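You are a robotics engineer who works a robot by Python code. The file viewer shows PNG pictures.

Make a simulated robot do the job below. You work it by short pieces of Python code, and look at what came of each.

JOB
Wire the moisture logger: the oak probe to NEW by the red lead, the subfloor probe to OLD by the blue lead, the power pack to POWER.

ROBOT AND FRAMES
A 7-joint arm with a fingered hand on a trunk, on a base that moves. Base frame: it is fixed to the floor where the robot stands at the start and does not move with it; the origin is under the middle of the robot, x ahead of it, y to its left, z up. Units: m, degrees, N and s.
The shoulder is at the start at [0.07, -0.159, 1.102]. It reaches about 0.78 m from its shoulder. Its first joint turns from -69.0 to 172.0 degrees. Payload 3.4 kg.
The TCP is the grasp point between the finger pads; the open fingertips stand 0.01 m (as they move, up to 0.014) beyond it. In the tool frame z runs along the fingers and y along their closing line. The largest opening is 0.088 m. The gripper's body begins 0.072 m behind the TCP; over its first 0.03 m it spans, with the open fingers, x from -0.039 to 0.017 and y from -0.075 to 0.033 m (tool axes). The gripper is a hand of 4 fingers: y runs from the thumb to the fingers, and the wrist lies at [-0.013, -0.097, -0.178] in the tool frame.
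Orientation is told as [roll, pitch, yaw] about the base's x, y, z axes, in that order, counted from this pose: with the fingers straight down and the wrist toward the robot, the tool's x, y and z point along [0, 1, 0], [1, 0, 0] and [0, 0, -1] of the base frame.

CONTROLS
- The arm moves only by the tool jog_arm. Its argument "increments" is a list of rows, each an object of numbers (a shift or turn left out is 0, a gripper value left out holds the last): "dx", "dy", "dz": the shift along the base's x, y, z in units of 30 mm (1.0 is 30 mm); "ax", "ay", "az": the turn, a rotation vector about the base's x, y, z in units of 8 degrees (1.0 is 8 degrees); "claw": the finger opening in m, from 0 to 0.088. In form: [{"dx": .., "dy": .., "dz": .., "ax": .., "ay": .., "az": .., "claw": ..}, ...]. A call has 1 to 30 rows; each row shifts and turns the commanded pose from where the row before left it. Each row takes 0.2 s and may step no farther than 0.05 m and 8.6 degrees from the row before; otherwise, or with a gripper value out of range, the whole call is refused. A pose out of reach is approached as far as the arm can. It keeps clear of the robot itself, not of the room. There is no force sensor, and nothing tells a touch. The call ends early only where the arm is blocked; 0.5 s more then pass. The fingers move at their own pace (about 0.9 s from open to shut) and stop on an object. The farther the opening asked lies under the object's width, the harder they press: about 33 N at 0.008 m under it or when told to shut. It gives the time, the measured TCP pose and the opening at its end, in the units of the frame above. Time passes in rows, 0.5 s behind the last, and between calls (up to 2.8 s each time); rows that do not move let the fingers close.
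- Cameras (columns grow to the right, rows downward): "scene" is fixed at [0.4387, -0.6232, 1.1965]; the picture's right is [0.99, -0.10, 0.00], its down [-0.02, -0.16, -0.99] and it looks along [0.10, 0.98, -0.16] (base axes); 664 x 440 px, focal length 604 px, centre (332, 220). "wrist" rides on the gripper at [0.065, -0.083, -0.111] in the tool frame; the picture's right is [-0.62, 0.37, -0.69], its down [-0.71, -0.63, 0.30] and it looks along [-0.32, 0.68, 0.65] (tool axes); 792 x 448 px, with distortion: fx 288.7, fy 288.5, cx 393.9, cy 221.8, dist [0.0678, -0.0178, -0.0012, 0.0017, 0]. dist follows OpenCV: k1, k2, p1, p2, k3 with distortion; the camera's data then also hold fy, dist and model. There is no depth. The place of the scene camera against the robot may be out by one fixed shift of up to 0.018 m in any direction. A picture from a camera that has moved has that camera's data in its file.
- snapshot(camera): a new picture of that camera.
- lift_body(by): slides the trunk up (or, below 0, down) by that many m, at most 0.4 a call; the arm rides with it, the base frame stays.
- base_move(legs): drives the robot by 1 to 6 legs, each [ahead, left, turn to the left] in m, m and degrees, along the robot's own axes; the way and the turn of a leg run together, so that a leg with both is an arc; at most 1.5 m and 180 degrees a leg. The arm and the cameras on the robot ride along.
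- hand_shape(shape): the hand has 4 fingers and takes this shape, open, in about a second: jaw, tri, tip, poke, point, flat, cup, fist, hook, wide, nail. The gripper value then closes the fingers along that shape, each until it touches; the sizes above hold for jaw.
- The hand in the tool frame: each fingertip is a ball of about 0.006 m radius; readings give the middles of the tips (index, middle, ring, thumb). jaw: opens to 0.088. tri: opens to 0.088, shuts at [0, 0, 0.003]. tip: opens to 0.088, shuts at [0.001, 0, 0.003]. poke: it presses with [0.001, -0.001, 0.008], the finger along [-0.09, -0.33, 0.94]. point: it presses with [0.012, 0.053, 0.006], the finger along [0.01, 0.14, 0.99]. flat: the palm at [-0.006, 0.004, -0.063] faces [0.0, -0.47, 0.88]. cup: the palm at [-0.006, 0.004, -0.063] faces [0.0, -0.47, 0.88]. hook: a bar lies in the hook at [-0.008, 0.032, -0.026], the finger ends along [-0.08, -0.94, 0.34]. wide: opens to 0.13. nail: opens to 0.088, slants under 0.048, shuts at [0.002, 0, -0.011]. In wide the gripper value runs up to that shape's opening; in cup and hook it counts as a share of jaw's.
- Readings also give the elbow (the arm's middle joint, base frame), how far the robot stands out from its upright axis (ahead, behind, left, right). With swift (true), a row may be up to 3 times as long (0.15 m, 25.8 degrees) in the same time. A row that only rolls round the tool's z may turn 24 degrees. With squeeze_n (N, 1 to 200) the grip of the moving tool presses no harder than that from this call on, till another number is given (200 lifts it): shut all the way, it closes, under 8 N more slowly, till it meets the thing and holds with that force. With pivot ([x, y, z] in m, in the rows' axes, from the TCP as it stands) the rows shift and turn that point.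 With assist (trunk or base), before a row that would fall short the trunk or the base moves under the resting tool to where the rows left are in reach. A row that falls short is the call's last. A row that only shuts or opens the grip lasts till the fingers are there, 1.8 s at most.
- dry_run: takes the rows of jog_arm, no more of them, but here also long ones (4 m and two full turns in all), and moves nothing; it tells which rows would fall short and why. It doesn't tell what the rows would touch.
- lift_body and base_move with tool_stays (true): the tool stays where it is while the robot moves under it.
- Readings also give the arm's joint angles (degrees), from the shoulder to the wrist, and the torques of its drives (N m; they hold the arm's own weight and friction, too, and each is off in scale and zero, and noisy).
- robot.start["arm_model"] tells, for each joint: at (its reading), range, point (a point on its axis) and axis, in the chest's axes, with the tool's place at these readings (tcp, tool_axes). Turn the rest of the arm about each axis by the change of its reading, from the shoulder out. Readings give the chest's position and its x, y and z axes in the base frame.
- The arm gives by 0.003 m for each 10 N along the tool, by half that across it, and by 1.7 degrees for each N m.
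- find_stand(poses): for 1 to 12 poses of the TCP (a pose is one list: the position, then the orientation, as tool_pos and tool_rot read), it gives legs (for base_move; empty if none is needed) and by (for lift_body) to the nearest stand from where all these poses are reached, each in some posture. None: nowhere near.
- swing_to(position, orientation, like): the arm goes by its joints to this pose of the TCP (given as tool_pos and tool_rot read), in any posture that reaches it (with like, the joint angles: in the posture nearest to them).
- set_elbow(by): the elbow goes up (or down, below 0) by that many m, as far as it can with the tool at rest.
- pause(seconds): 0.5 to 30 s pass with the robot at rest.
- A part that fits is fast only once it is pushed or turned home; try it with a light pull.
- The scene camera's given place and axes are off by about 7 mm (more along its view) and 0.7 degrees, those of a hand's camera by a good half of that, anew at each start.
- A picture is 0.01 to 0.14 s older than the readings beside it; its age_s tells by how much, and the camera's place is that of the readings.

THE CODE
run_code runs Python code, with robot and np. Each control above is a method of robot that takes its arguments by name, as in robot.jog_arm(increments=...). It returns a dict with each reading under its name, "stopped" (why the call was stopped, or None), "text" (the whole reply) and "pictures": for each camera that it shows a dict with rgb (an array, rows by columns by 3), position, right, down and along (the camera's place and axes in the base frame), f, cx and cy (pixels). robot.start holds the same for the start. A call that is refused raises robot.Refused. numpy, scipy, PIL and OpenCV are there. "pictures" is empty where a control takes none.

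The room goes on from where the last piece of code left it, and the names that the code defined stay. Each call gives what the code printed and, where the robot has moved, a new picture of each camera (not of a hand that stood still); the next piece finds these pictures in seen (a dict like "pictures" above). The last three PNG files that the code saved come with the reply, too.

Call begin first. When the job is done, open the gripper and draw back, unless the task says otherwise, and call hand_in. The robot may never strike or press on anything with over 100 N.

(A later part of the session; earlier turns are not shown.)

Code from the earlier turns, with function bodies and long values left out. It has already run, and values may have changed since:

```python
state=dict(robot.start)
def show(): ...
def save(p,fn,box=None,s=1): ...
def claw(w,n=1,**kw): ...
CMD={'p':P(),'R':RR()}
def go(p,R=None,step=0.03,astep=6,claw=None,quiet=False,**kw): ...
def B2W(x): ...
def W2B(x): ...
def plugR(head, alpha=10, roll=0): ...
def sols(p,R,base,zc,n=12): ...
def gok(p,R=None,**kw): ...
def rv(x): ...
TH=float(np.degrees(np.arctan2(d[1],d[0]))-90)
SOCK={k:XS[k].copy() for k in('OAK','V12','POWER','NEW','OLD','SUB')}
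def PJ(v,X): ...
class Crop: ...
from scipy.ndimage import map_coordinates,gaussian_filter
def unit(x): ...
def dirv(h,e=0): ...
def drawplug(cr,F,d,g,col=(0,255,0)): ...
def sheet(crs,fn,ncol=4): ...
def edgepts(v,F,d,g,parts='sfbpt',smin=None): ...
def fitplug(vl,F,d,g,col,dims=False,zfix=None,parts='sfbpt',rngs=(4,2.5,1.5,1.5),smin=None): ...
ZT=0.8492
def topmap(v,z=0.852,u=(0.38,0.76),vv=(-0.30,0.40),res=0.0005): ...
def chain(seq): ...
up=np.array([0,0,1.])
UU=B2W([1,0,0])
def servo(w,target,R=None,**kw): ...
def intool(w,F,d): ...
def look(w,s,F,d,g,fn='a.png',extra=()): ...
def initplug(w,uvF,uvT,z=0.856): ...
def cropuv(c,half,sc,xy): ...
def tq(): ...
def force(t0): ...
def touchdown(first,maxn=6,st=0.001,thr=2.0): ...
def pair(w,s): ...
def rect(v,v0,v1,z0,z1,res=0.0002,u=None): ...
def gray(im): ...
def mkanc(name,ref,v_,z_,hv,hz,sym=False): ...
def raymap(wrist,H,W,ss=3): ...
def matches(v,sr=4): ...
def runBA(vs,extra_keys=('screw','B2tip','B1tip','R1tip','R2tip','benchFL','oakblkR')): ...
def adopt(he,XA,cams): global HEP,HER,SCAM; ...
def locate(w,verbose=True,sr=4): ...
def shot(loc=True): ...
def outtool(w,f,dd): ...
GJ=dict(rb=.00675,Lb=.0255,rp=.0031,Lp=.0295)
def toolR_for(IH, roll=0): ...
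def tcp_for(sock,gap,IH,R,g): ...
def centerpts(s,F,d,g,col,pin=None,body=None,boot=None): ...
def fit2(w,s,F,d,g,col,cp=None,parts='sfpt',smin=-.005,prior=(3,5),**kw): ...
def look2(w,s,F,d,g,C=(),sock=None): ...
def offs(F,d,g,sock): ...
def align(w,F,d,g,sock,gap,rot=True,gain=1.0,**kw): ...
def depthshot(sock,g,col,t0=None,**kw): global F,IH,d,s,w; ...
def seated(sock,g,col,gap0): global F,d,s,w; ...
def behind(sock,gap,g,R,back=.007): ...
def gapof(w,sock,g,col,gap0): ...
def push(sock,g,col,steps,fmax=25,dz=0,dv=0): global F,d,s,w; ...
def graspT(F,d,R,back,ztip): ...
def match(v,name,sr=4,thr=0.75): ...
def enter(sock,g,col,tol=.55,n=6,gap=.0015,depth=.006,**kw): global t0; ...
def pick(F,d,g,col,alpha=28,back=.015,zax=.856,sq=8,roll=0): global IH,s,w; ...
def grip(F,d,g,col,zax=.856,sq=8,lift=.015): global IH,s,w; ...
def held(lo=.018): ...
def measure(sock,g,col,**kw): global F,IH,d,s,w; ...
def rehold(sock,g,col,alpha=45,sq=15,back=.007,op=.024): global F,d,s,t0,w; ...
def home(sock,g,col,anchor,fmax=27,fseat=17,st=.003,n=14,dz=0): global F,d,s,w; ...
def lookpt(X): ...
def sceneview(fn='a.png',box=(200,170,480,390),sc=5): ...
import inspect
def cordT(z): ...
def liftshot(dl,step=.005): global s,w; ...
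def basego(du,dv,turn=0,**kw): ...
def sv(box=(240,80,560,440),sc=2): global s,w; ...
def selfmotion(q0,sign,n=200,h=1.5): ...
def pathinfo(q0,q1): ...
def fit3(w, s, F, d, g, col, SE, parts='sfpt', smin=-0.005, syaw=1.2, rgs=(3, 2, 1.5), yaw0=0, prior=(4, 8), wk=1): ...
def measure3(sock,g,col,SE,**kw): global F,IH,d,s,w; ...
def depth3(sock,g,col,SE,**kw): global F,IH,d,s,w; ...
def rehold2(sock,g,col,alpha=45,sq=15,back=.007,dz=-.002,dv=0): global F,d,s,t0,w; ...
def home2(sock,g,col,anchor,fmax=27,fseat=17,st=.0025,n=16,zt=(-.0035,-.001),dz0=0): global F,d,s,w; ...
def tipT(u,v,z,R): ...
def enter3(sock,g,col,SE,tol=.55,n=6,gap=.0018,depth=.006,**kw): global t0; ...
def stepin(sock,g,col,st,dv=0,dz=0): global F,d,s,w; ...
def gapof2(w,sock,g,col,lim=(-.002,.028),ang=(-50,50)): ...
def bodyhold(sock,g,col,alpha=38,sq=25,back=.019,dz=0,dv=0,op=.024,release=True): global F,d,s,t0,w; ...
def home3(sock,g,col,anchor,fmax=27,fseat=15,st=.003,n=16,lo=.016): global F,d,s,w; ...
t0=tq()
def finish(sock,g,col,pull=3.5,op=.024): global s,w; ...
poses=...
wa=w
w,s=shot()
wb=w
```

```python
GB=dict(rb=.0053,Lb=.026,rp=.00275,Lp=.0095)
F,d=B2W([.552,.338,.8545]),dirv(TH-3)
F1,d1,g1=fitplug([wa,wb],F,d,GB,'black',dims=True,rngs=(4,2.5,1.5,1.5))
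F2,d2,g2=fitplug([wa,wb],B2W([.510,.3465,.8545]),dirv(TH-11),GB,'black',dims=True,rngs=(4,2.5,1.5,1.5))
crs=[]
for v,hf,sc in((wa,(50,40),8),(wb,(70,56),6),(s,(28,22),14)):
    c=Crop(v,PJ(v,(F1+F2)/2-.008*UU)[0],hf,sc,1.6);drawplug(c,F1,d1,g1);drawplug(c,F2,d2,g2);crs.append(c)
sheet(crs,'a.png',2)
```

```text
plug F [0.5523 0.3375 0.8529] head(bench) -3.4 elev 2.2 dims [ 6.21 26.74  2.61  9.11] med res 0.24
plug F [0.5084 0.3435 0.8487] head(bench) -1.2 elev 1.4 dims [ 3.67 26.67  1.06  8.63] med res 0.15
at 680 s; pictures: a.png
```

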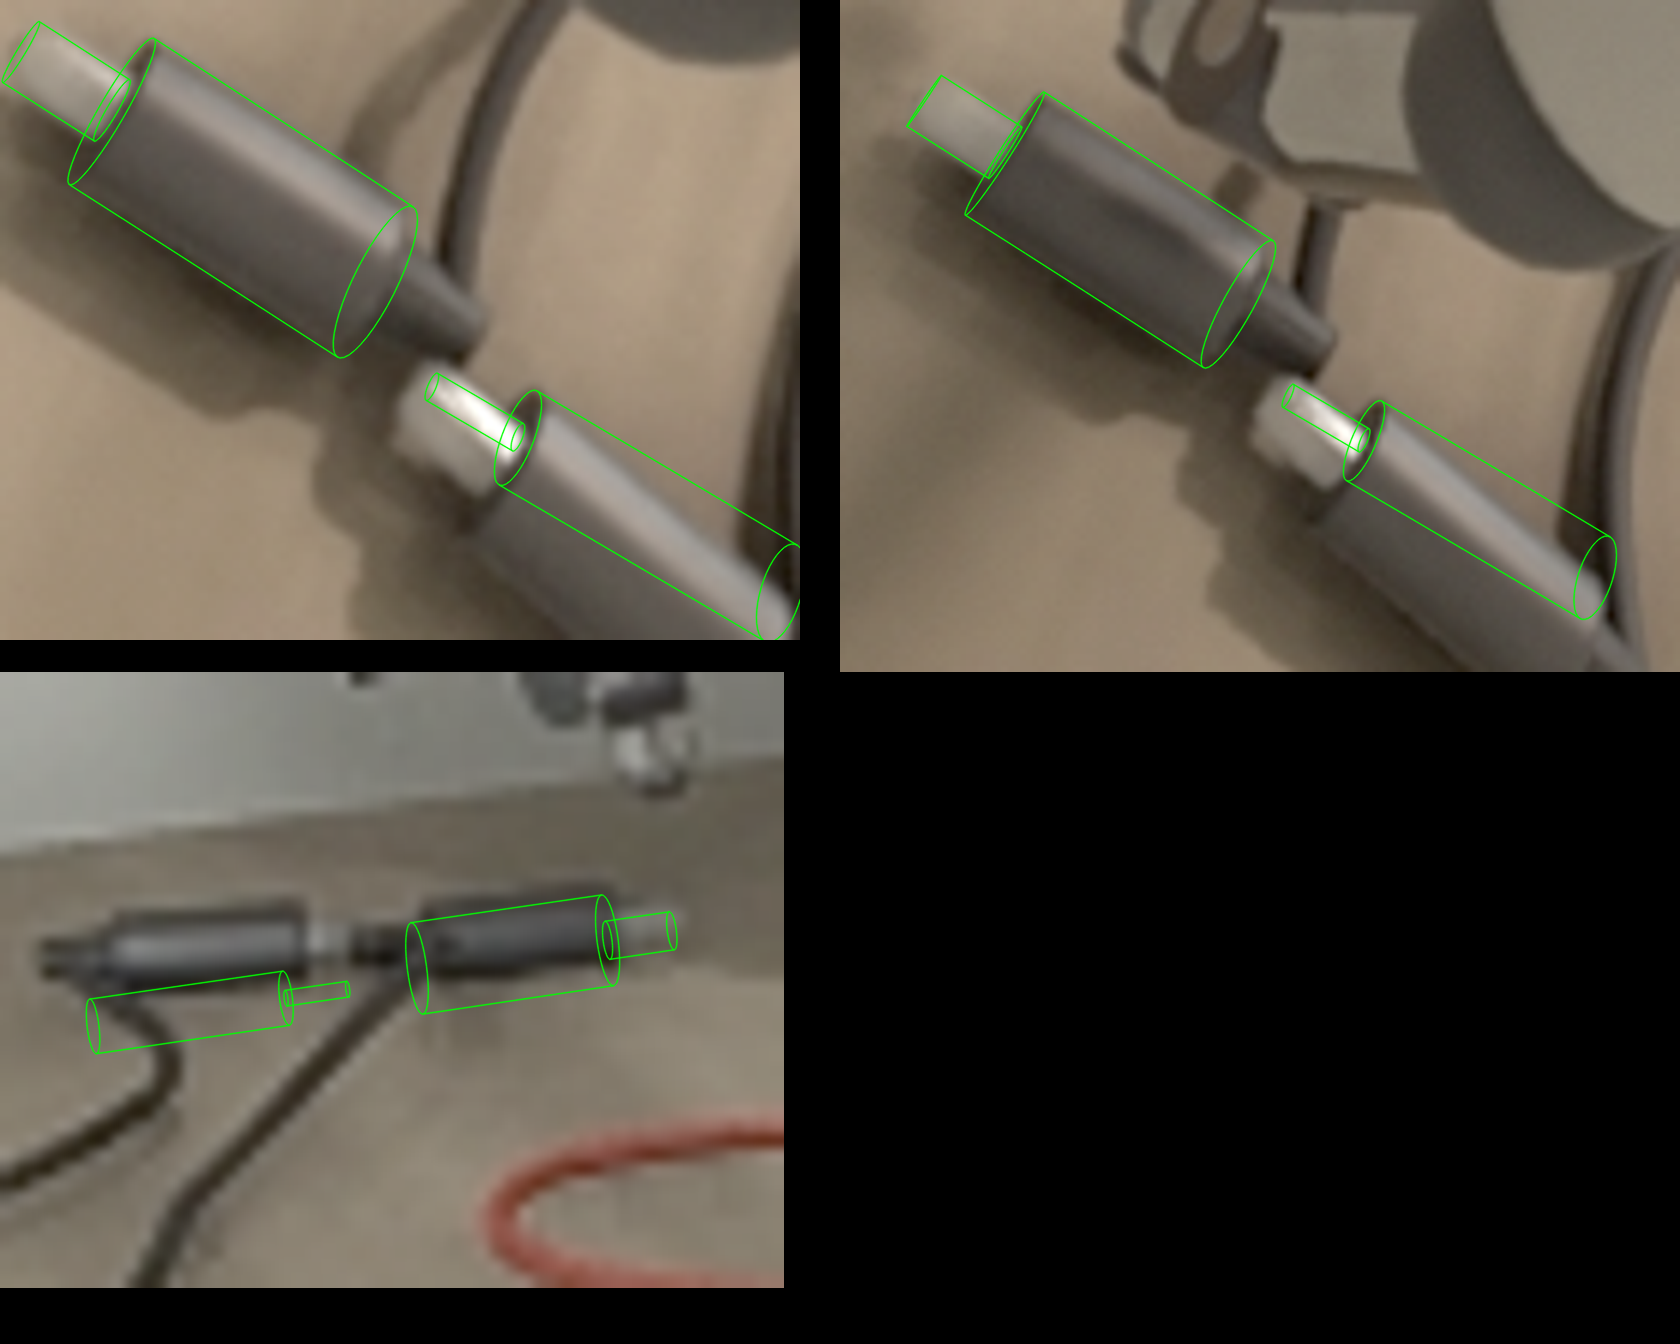

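```python
def findedges(v,uv,nr,kind,col,rng_=3):
    im=v['rgb'].astype(float);t=np.arange(-rng_-1,rng_+1.01,0.125);res=[];wt=[]
    for p,n,k in zip(uv,nr,kind):
        tg=np.array([n[1],-n[0]]);q=p[None,None]+t[:,None,None]*n+np.array([-1,0,1.])[None,:,None]*tg-0.5
        pr=np.stack([map_coordinates(im[...,c],[q[...,1],q[...,0]],order=1,mode='nearest').mean(1) for c in range(3)],1)
        gr=gaussian_filter(pr,(4,0),order=(1,0))*8
        if k=='b' and col=='red': sc=-(gr[:,0]-1.25*gr[:,1])
        elif k=='b' and col=='blue': sc=-(gr[:,2]-0.75*gr[:,0])
        elif k=='b' and v['cam']=='wrist': sc=3*(gr[:,0]-CB*gr[:,2])
        elif k=='b': sc=gr.mean(1)
        else: sc=np.linalg.norm(gr,axis=1)/1.7
        sc=sc*np.exp(-0.5*(t/(rng_*0.8))**2)**0.5
        i=8+np.argmax(sc[8:-8]);res.append(p+n*t[i]);wt.append(float(np.clip(sc[i]/8,0,1))*(1 if k=='b' else .6)*(0 if i in(8,len(t)-9) or not(2<p[0]<im.shape[1]-2 and 2<p[1]<im.shape[0]-2) else 1))
    return np.array(res),np.array(wt)
u_=PJ(wb,F1-.013*d1)[0];n_=unit(np.array([.53,-.85]))
for t in range(-20,21,2): print(t,wb['rgb'][int(u_[1]+t*n_[1]),int(u_[0]+t*n_[0])],end='; ')
CB=1.12
im=wb['rgb'].astype(float);ch=np.clip(60+5*(im[...,0]-CB*im[...,2]),0,255).astype(np.uint8)
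save(np.dstack([ch]*3),'b.png',(280,290,460,448),6)
F1,d1,g1=fitplug([wa,wb],B2W([.552,.338,.855]),dirv(TH-3),dict(rb=.0056,Lb=.026,rp=.00275,Lp=.0095),'black',dims=True,zfix=.855,rngs=(3,2,1.5,1.5))
F2,d2,g2=fitplug([wa,wb],B2W([.510,.3465,.855]),dirv(TH-11),g1,'black',dims=True,zfix=.855,rngs=(3,2,1.5,1.5))
crs=[]
for v,hf,sc in((wa,(50,40),8),(wb,(70,56),6),(s,(28,22),14)):
    c=Crop(v,PJ(v,(F1+F2)/2-.008*UU)[0],hf,sc,1.6);drawplug(c,F1,d1,g1);drawplug(c,F2,d2,g2);crs.append(c)
sheet(crs,'a.png',2)
```

```text
-20 [34 27 19]; -18 [26 21 13]; -16 [20 15  9]; -14 [16 12  7]; -12 [27 23 18]; -10 [28 24 20]; -8 [31 27 24]; -6 [36 32 27]; -4 [36 33 27]; -2 [37 33 28]; 0 [33 29 25]; 2 [30 26 22]; 4 [36 31 27]; 6 [67 60 54]; 8 [78 74 69]; 10 [74 69 66]; 12 [77 66 55]; 14 [88 71 56]; 16 [91 73 56]; 18 [94 78 60]; 20 [47 36 26]; plug F [0.5518 0.3382 0.855 ] head(bench) -4.3 elev 0.0 dims [ 5.91 24.63  2.57  9.73] med res 0.38
plug F [0.5099 0.348  0.855 ] head(bench) -10.9 elev 0.0 dims [ 5.87 28.15  2.66 10.53] med res 0.43
at 680 s; pictures: b.png, a.png
```

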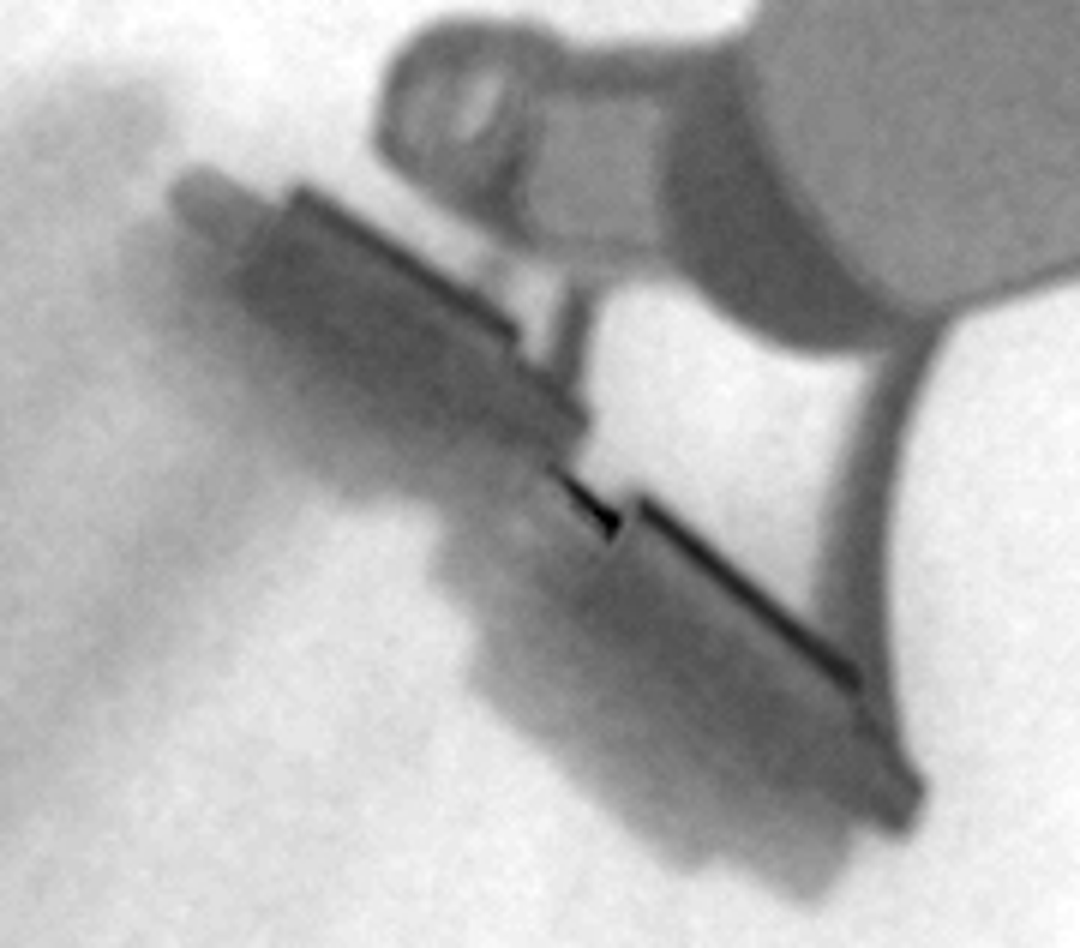

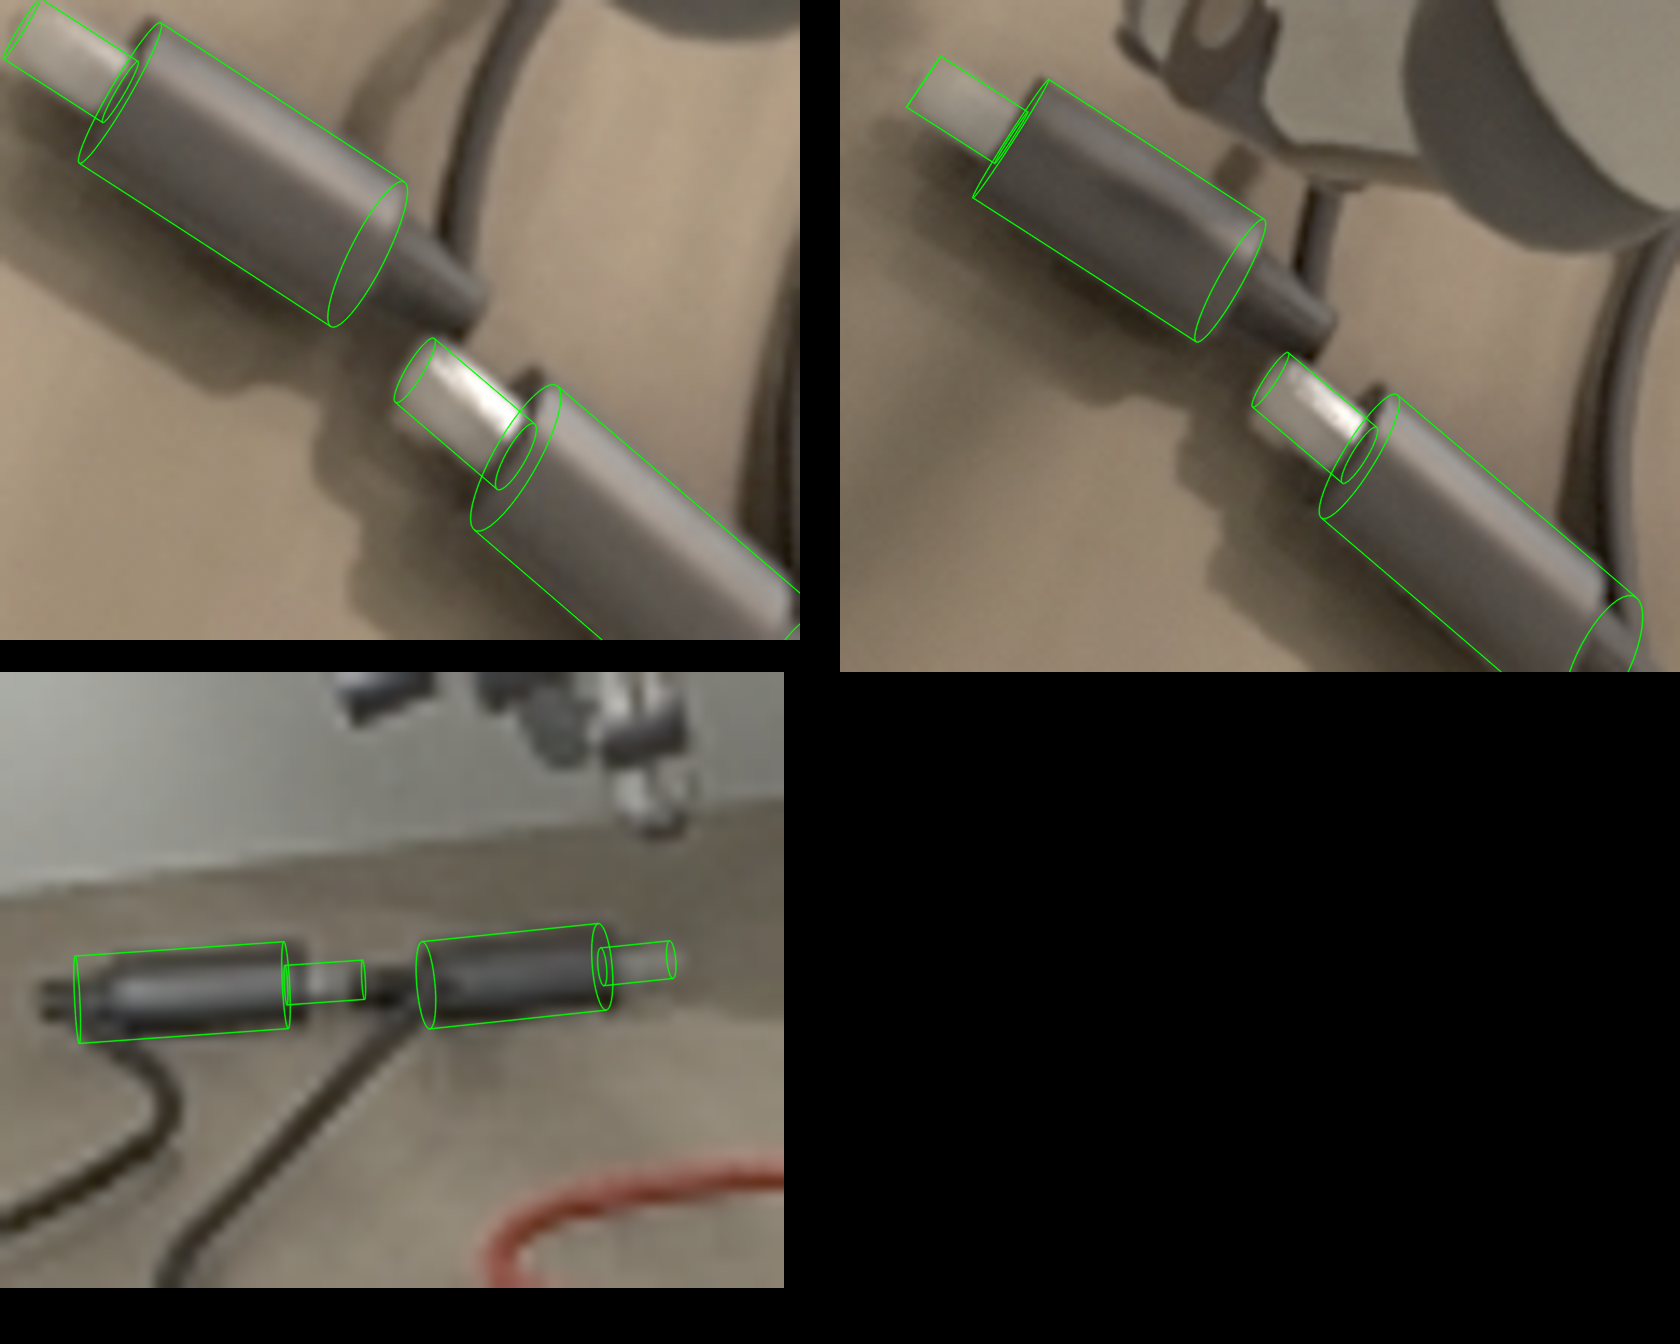

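```python
src=inspect.getsource(edgepts).replace("out.append((np.cross(d,o),d*sg));kind.append('b')","out.append((np.cross(d,o),d*sg));kind.append('f')");exec(src)
def findedges(v,uv,nr,kind,col,rng_=3):
    im=v['rgb'].astype(float);t=np.arange(-rng_-1,rng_+1.01,0.125);res=[];wt=[]
    for p,n,k in zip(uv,nr,kind):
        tg=np.array([n[1],-n[0]]);q=p[None,None]+t[:,None,None]*n+np.array([-1,0,1.])[None,:,None]*tg-0.5
        pr=np.stack([map_coordinates(im[...,c],[q[...,1],q[...,0]],order=1,mode='nearest').mean(1) for c in range(3)],1)
        gr=gaussian_filter(pr,(4,0),order=(1,0))*8
        if k!='p' and col=='red': sc=-(gr[:,0]-1.25*gr[:,1])
        elif k!='p' and col=='blue': sc=-(gr[:,2]-0.75*gr[:,0])
        elif k=='b' and v['cam']=='wrist': sc=2.5*(gr[:,0]-CB*gr[:,2])+.3*gr.mean(1)
        elif k!='p': sc=gr.mean(1)
        else: sc=np.linalg.norm(gr,axis=1)/1.7
        sc=sc*np.exp(-0.5*(t/(rng_*0.8))**2)**0.5
        i=8+np.argmax(sc[8:-8]);res.append(p+n*t[i]);wt.append(float(np.clip(sc[i]/8,0,1))*(1 if k!='p' else .6)*(0 if i in(8,len(t)-9) or not(2<p[0]<im.shape[1]-2 and 2<p[1]<im.shape[0]-2) else 1))
    return np.array(res),np.array(wt)
GB=dict(rb=.006,Lb=.026,rp=.0027,Lp=.0093);ZK=.8552
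F1,d1,g1=fitplug([wa,wb],B2W([.5525,.338,ZK]),dirv(TH-4),GB,'black',dims=True,zfix=ZK,rngs=(2,1.5,1.5))
F2,d2,g2=fitplug([wa,wb],B2W([.5115,.348,ZK]),dirv(TH-11),GB,'black',dims=True,zfix=ZK,rngs=(2,1.5,1.5))
GB=dict(rb=.0059,Lb=.0258,rp=.00265,Lp=.0091,lo=.015)
F,d,_=fitplug([wa,wb],F1,d1,GB,'black',zfix=ZK,rngs=(2,1.5))
claw(.022)
F,d=pick(F,d,GB,'black',alpha=27,back=.013,zax=ZK);look(w,s,F,d,GB)
```

```text
plug F [0.5527 0.3381 0.8552] head(bench) -3.8 elev 0.0 dims [ 5.81 26.51  2.58  8.86] med res 0.25
plug F [0.5118 0.3477 0.8552] head(bench) -10.9 elev 0.0 dims [ 5.89 27.85  2.66  8.75] med res 0.39
plug F [0.5526 0.3382 0.8552] head(bench) -3.9 elev 0.0 dims  med res 0.39
  read-cmd mm [ 0.7  0.3 -0.1] deg [ 0.2 -0.2 -0.1] | fk-cmd [-0.1  0.7  0.8] [ 0.1 -0.2 -0.1] grip 0.0224
locate: no features
plug F [0.5527 0.3375 0.8552] head(bench) -5.9 elev 0.0 dims  med res 0.11
in tool: F [ 3.6 -1.5 24.8] yaw 2.2 alpha 27.2
  read-cmd mm [ 0.9 -0.3 -1.3] deg [ 0.1 -0.1  0.1] | fk-cmd [-0.9  1.4  0.8] [ 0.1 -0.1  0. ] grip 0.0224
  z 0.8647 cmd 0.8637 F [ 0.5 -0.  -0.3]
  z 0.8626 cmd 0.8627 F [ 0.2 -0.1 -0.2]
  z 0.8614 cmd 0.8617 F [ 0.2 -0.3 -0. ]
  z 0.8616 cmd 0.8607 F [ 0.3 -0.1  0.2]
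  z 0.8615 cmd 0.8597 F [-0.2  0.3  1.7]
  z 0.861 cmd 0.8587 F [-0.1 -0.   3.6]
locate: no features
plug F [0.5535 0.3382 0.8552] head(bench) -7.0 elev 0.0 dims  med res 0.29
in tool: F [11.8 -1.1 12.1] yaw 1.3 alpha 26.9
[0.0088 0.0099]
at 687 s; pictures: scene, wrist, a.png, raw.png
```

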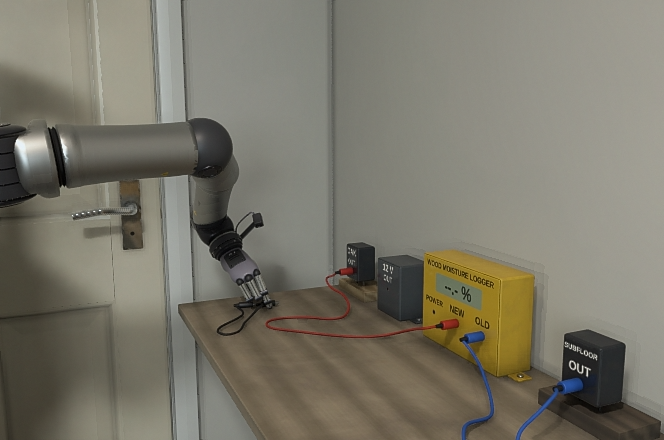

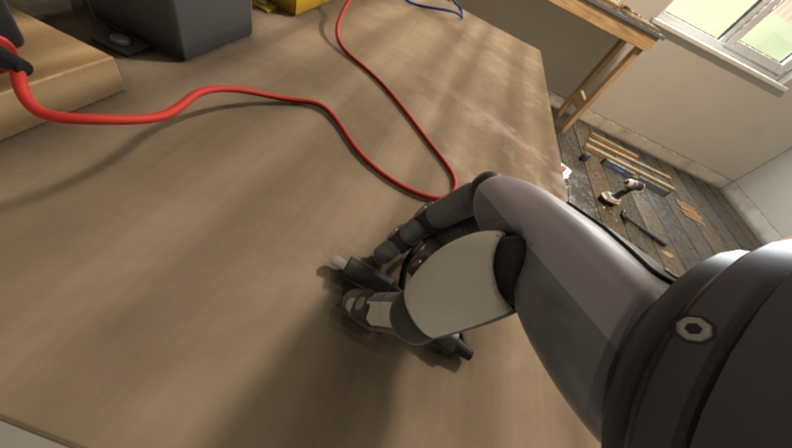

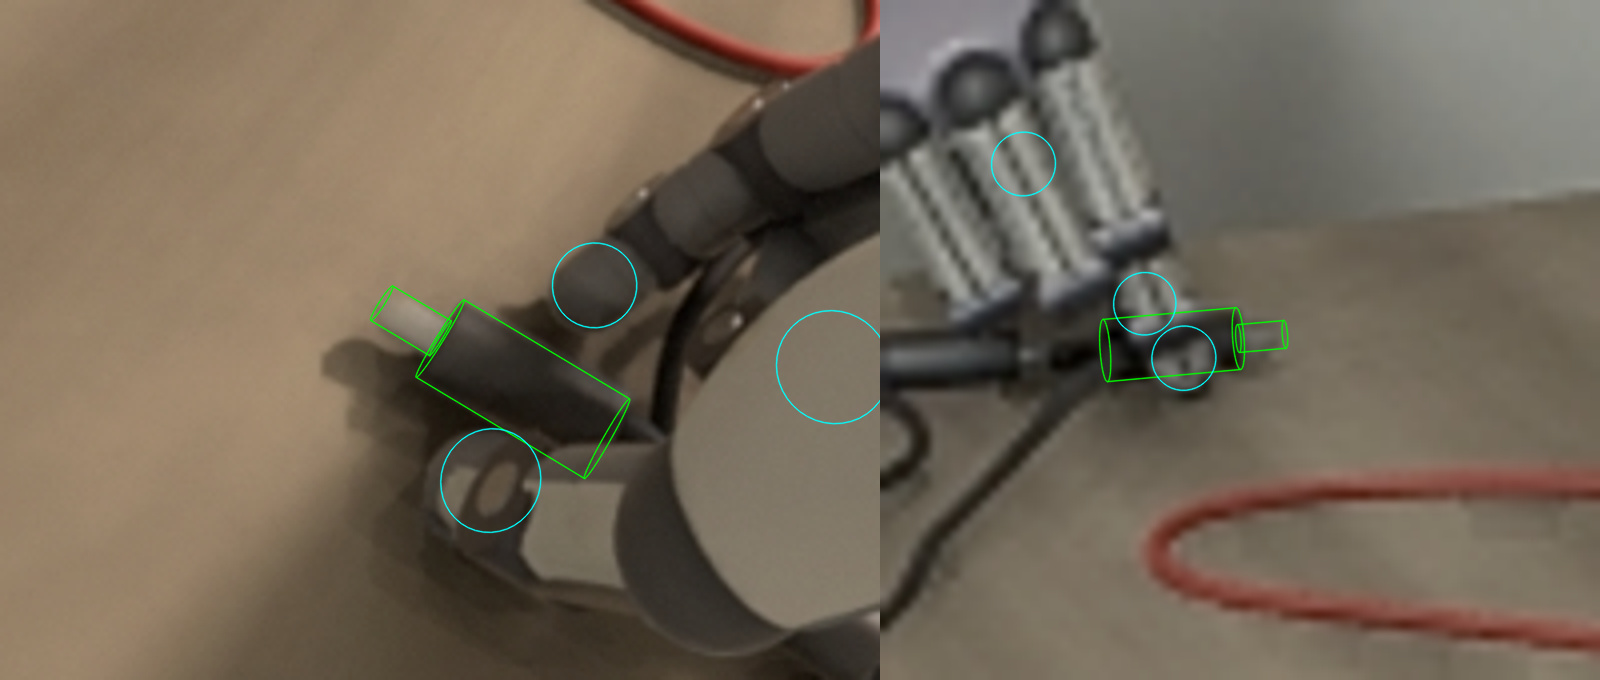

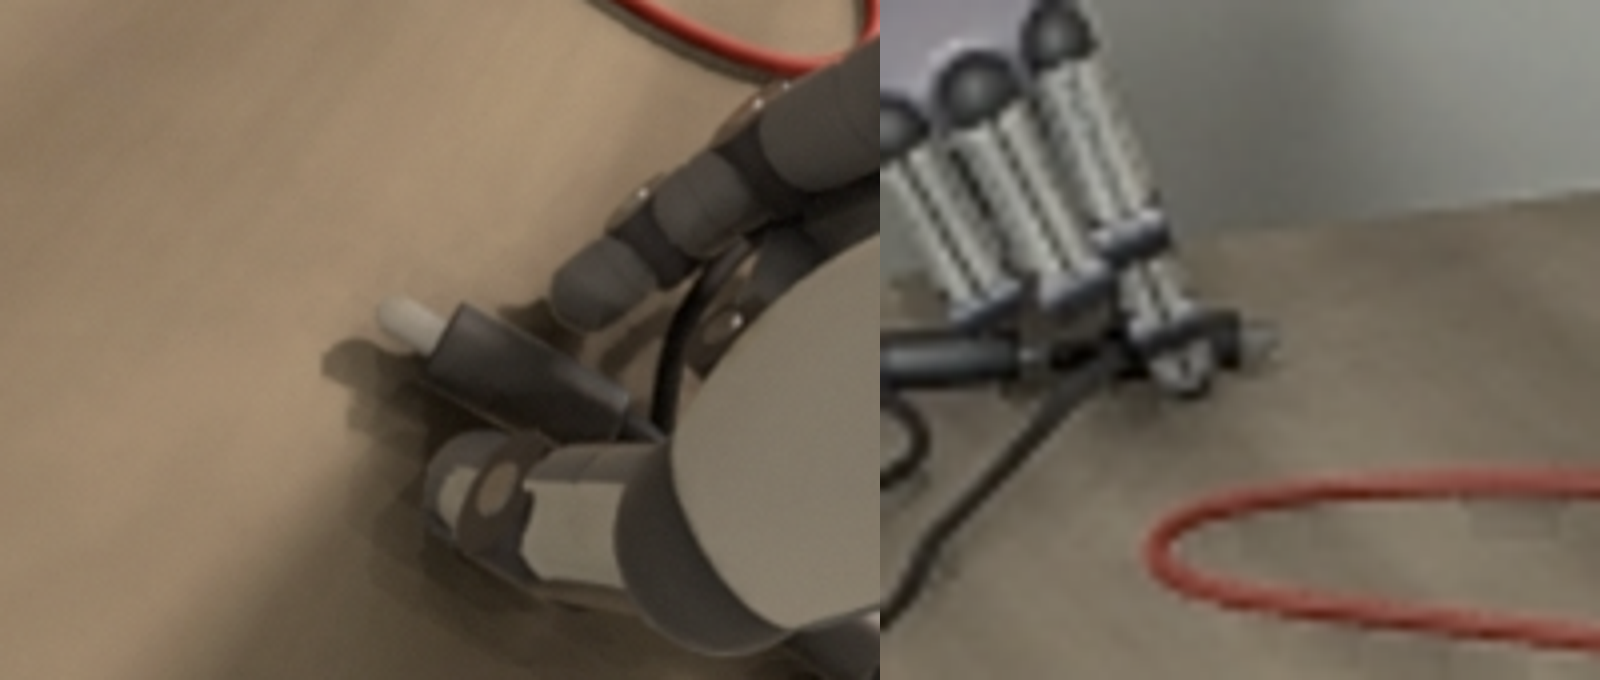

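```python
claw(0.0,squeeze_n=7);w,s=shot(False);print(state['fingertips'],state['grip_width']);A=pair(w,s)
F,d,_=fitplug([w],F,d,GB,'black',zfix=ZK,parts='sfpt',smin=-.006,rngs=(4,2,1.5));IH=intool(w,F,d)
go(CMD['p']+.012*up,step=.003);w,s=shot(False);print(state['fingertips'],state['grip_width']);Bq=pair(w,s)
robot.pause(seconds=3);w,s=shot(False);print(w['state']['fingertips'])
save(np.vstack([A,Bq,pair(w,s)]),'b.png')
```

```text
[[0.0011, 0.0086, 0.0027], [-0.0073, -0.0027, -0.0425], [-0.0209, -0.0064, -0.0485], [0.0011, -0.01, 0.0029]] 0.0066
plug F [0.5539 0.3385 0.8552] head(bench) -5.6 elev 0.0 dims  med res 0.25
in tool: F [11.7 -1.  12. ] yaw -0.1 alpha 26.9
  read-cmd mm [ 0.9  0.2 -0.2] deg [0.2 0.  0.1] | fk-cmd [ 1.1 -0.6 -1.2] [ 0.1 -0.1  0. ] grip 0.0071
[[0.0011, 0.0105, 0.0025], [-0.0067, -0.0032, -0.0465], [-0.0216, -0.0053, -0.0519], [0.0011, -0.01, 0.0029]] 0.0071
[[0.0011, 0.0105, 0.0025], [-0.0067, -0.0032, -0.0465], [-0.0216, -0.0053, -0.0519], [0.0011, -0.01, 0.0029]]
at 692 s; pictures: scene, wrist, b.png
```

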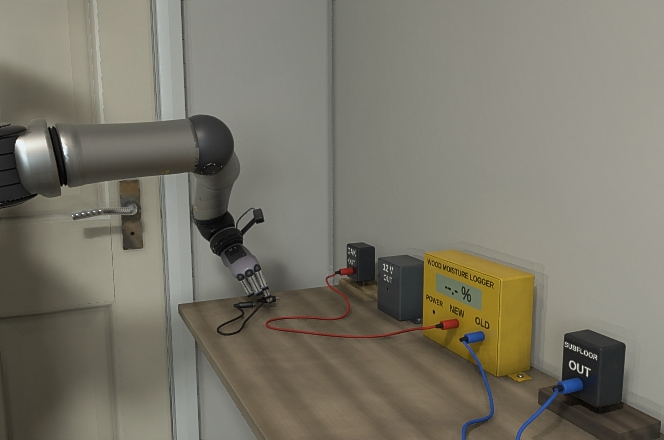

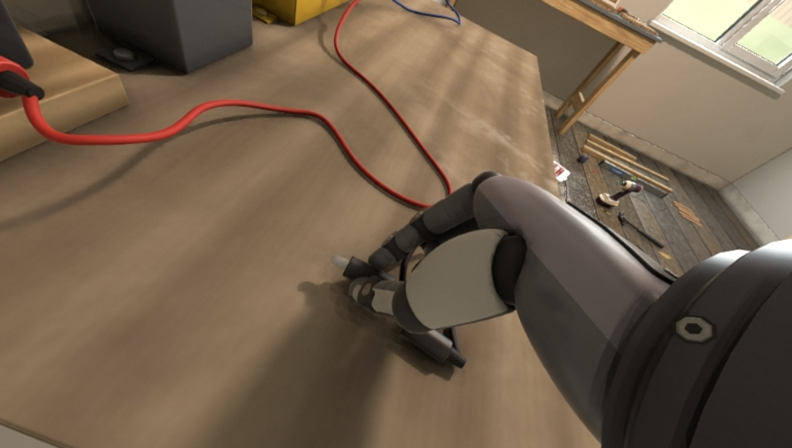

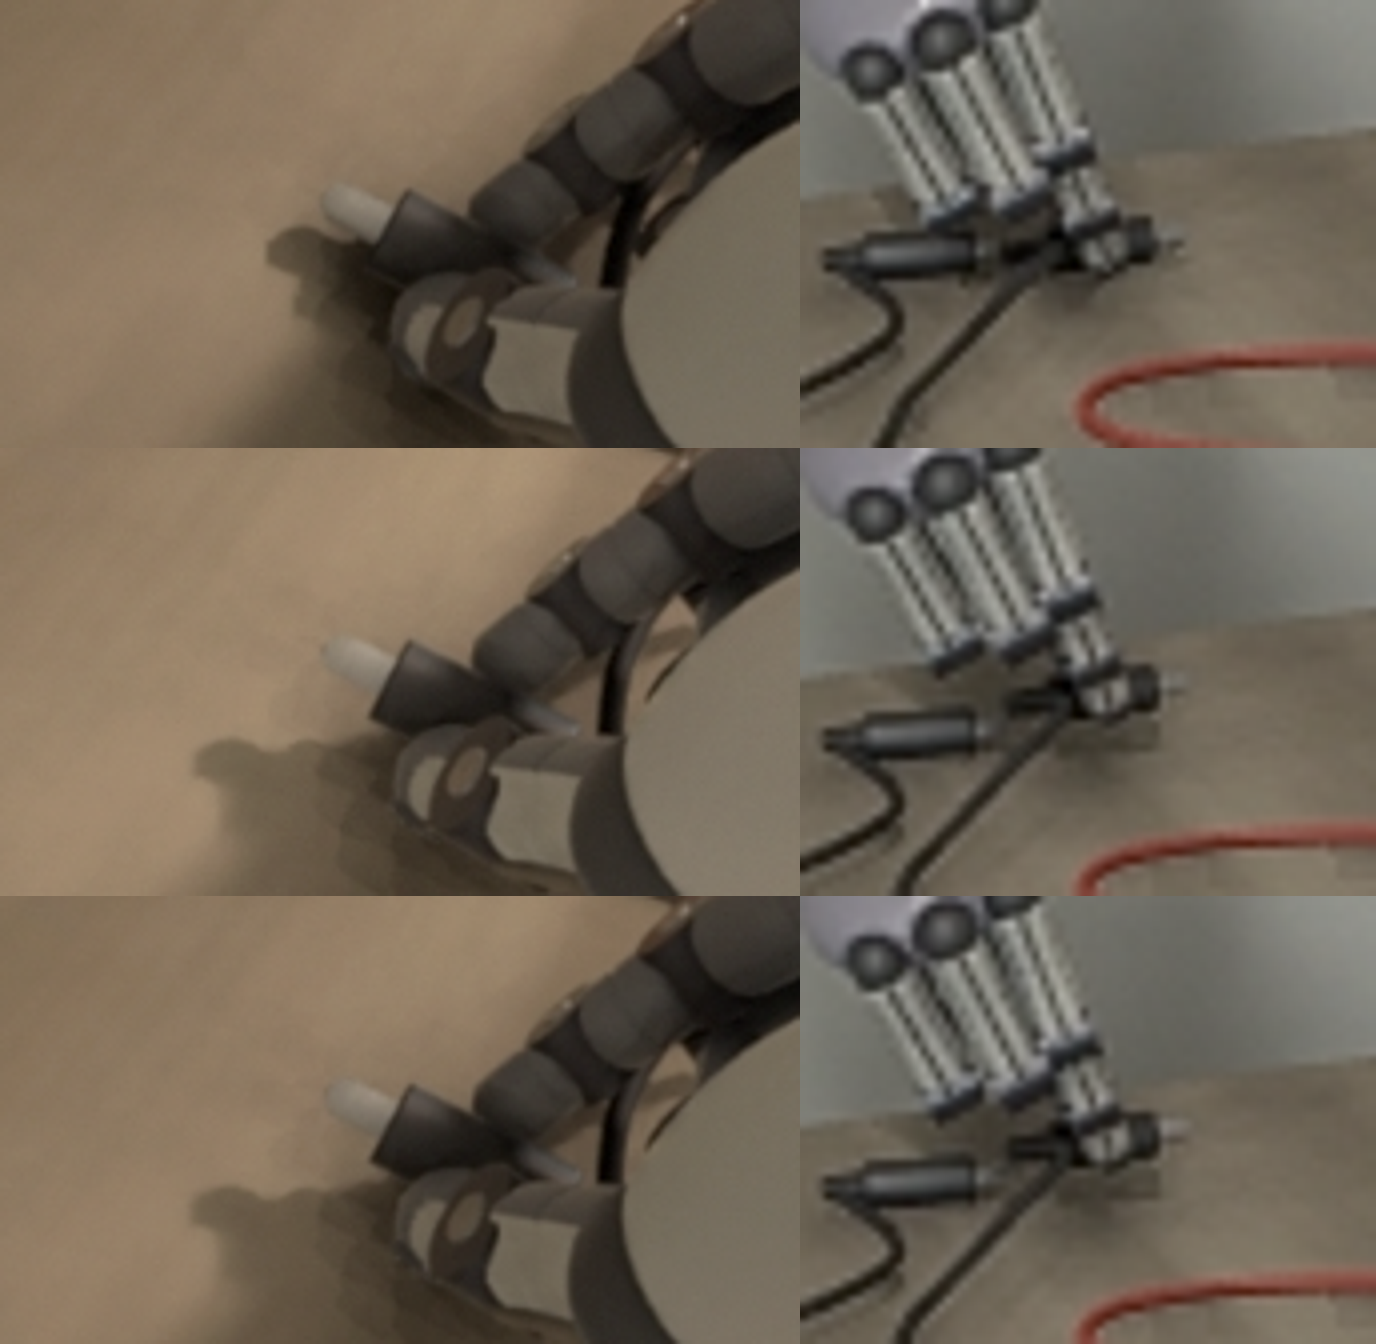

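```python
Ri=toolR_for(IH)
gok(B2W([.555,.31,.91]),Ri,step=.007,astep=2);gok(B2W([.60,.17,.92]),step=.008);held(.015);S0=sv((200,220,500,380),3);A=pair(w,s)
gok(B2W([.645,.06,.915]),step=.008);held(.015);S1=sv((200,220,500,380),3);print(state['fingertips']);show()
save(np.hstack([S0,S1]),'a.png');save(np.vstack([A,pair(w,s)]),'b.png')
```

```text
read-cmd mm [ 1.8  0.1 -0.6] deg [ 0.  -0.  -0.4] | fk-cmd [ 0.5  0.7 -0.3] [-0.1 -0.1 -0.4] grip 0.008
  read-cmd mm [ 0.5  1.9 -1.5] deg [ 0.  -0.  -0.4] | fk-cmd [-0.4  1.4 -0.1] [-0.  -0.  -0.4] grip 0.0081
  read-cmd mm [ 1.2 -0.4 -0.4] deg [ 0.  -0.  -0.4] | fk-cmd [-0.3 -0.   1.6] [-0.  -0.  -0.4] grip 0.0081
[[0.0011, 0.0105, 0.0025], [-0.0067, -0.0032, -0.0465], [-0.0216, -0.0053, -0.0519], [0.0011, -0.01, 0.0029]]
t 702.3 pos [0.5934, 0.2622, 0.9146] rot [26.9, 0.0, -71.9] grip 0.0081 q [125.7, 84.9, 38.0, 91.3, 50.1, 88.9, -27.3] base [-0.1069, 0.1983, 59.8] chest [-0.1062, 0.1996, 1.1444] elbow [0.3282, 0.0863, 1.151]
at 702 s; pictures: scene, wrist, a.png, b.png
```

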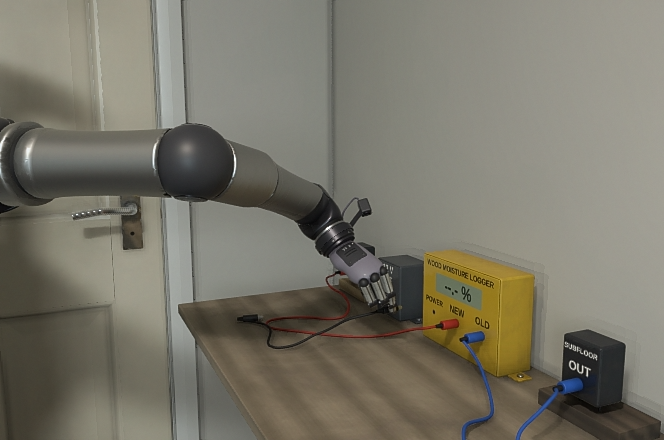

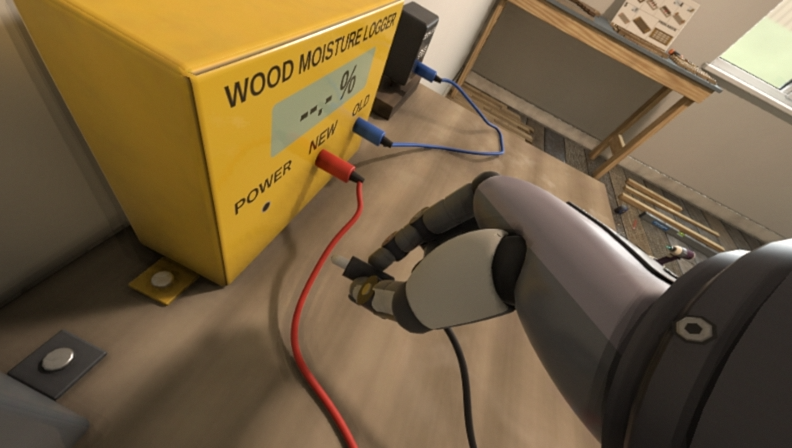

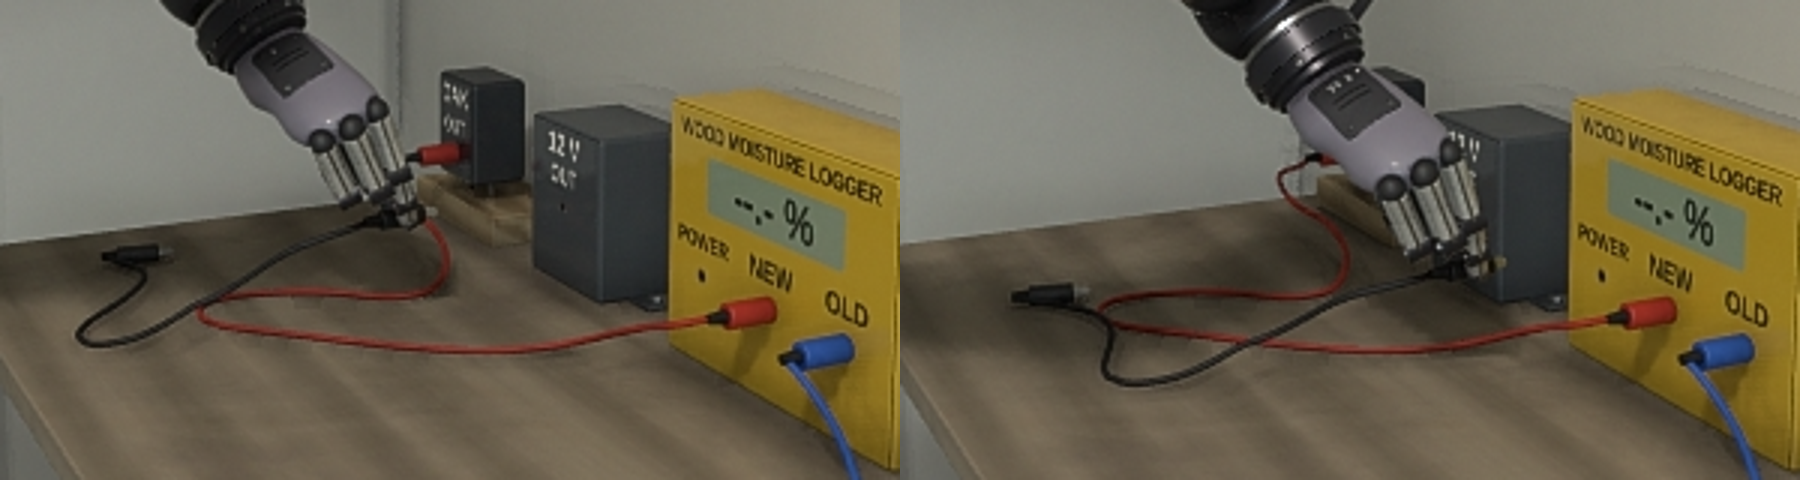

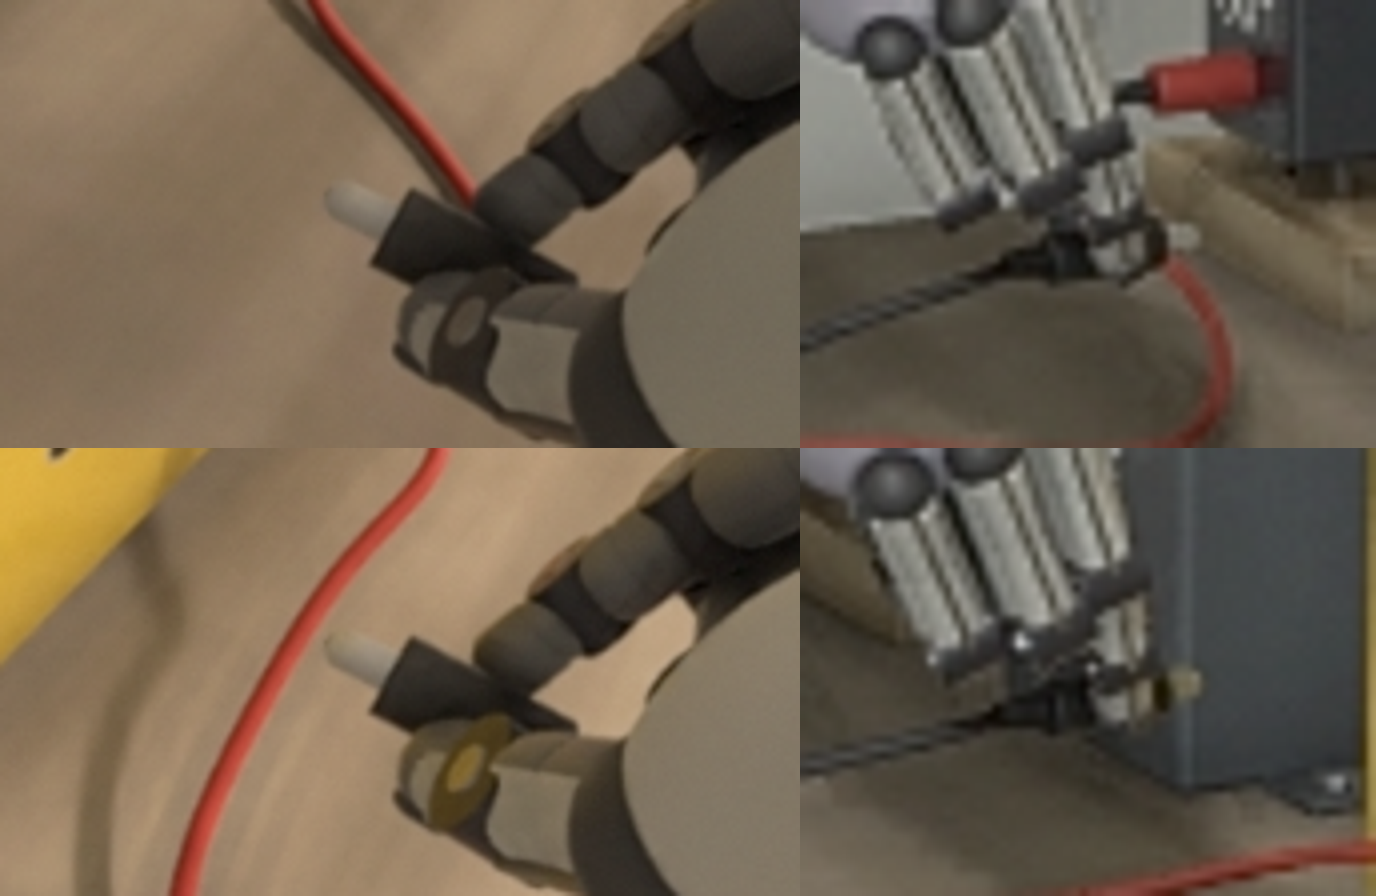

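```python
SEK=[('b',1,-.024),('b',1,-.022),('b',1,-.020)]+[('p',sd,a) for sd in(1,-1) for a in(.004,.0055,.007)]
e=measure3('POWER',GB,'black',SEK,rgs=(2.5,2,1.5));import shutil;shutil.copy('a.png','b.png')
Ri=toolR_for(IH);gok(tcp_for('POWER',.03,IH,Ri,GB)+.006*up,Ri,step=.006,astep=3)
gok(tcp_for('POWER',.012,IH,Ri,GB),Ri,step=.005)
e=measure3('POWER',GB,'black',SEK,rgs=(2.5,2,1.5))
```

```text
locate n=10 shift [ 0.5  0.4 -0.1] rms px 0.14 sd [0.07 0.09 0.09]
fit F [0.661  0.0601 0.9097] head 0.8 elev -0.1 scene res [('b', -0.3, 1.0), ('b', -0.3, 1.0), ('b', 0.7, 1.0), ('p', -0.0, 0.4), ('p', 0.0, 0.6), ('p', 0.3, 0.6), ('p', -0.5, 0.6), ('p', -0.3, 0.6), ('p', 0.6, 0.6)]
in tool: F [11.2 -0.5 11.8] yaw -1.4 alpha 27.0
tip-socket mm (u,v,z) [-50.49  14.26  10.34]
  read-cmd mm [ 2.   0.6 -0.1] deg [ 0.1  0.1 -0.2] | fk-cmd [-0.   0.3  0.8] [-0.   0.1 -0.2] grip 0.0081
  read-cmd mm [0.7 3.1 0.2] deg [ 0.1  0.1 -0.1] | fk-cmd [0.5 1.5 1.1] [-0.1  0.1 -0.2] grip 0.0081
locate n=7 shift [ 0.6  0.4 -0.4] rms px 0.2 sd [0.06 0.12 0.11]
fit F [0.701  0.0474 0.8992] head -1.0 elev -1.2 scene res [('b', 0.2, 0.5), ('b', 0.1, 0.3), ('b', 0.3, 0.2), ('p', -0.4, 0.6), ('p', 1.0, 0.6), ('p', 1.2, 0.6), ('p', 0.6, 0.6), ('p', 0.1, 0.6), ('p', 0.1, 0.6)]
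in tool: F [11.  -0.4 11.9] yaw -0.5 alpha 28.0
tip-socket mm (u,v,z) [-10.52   1.21  -0.38]
at 705 s; pictures: scene, wrist, b.png, a.png
```

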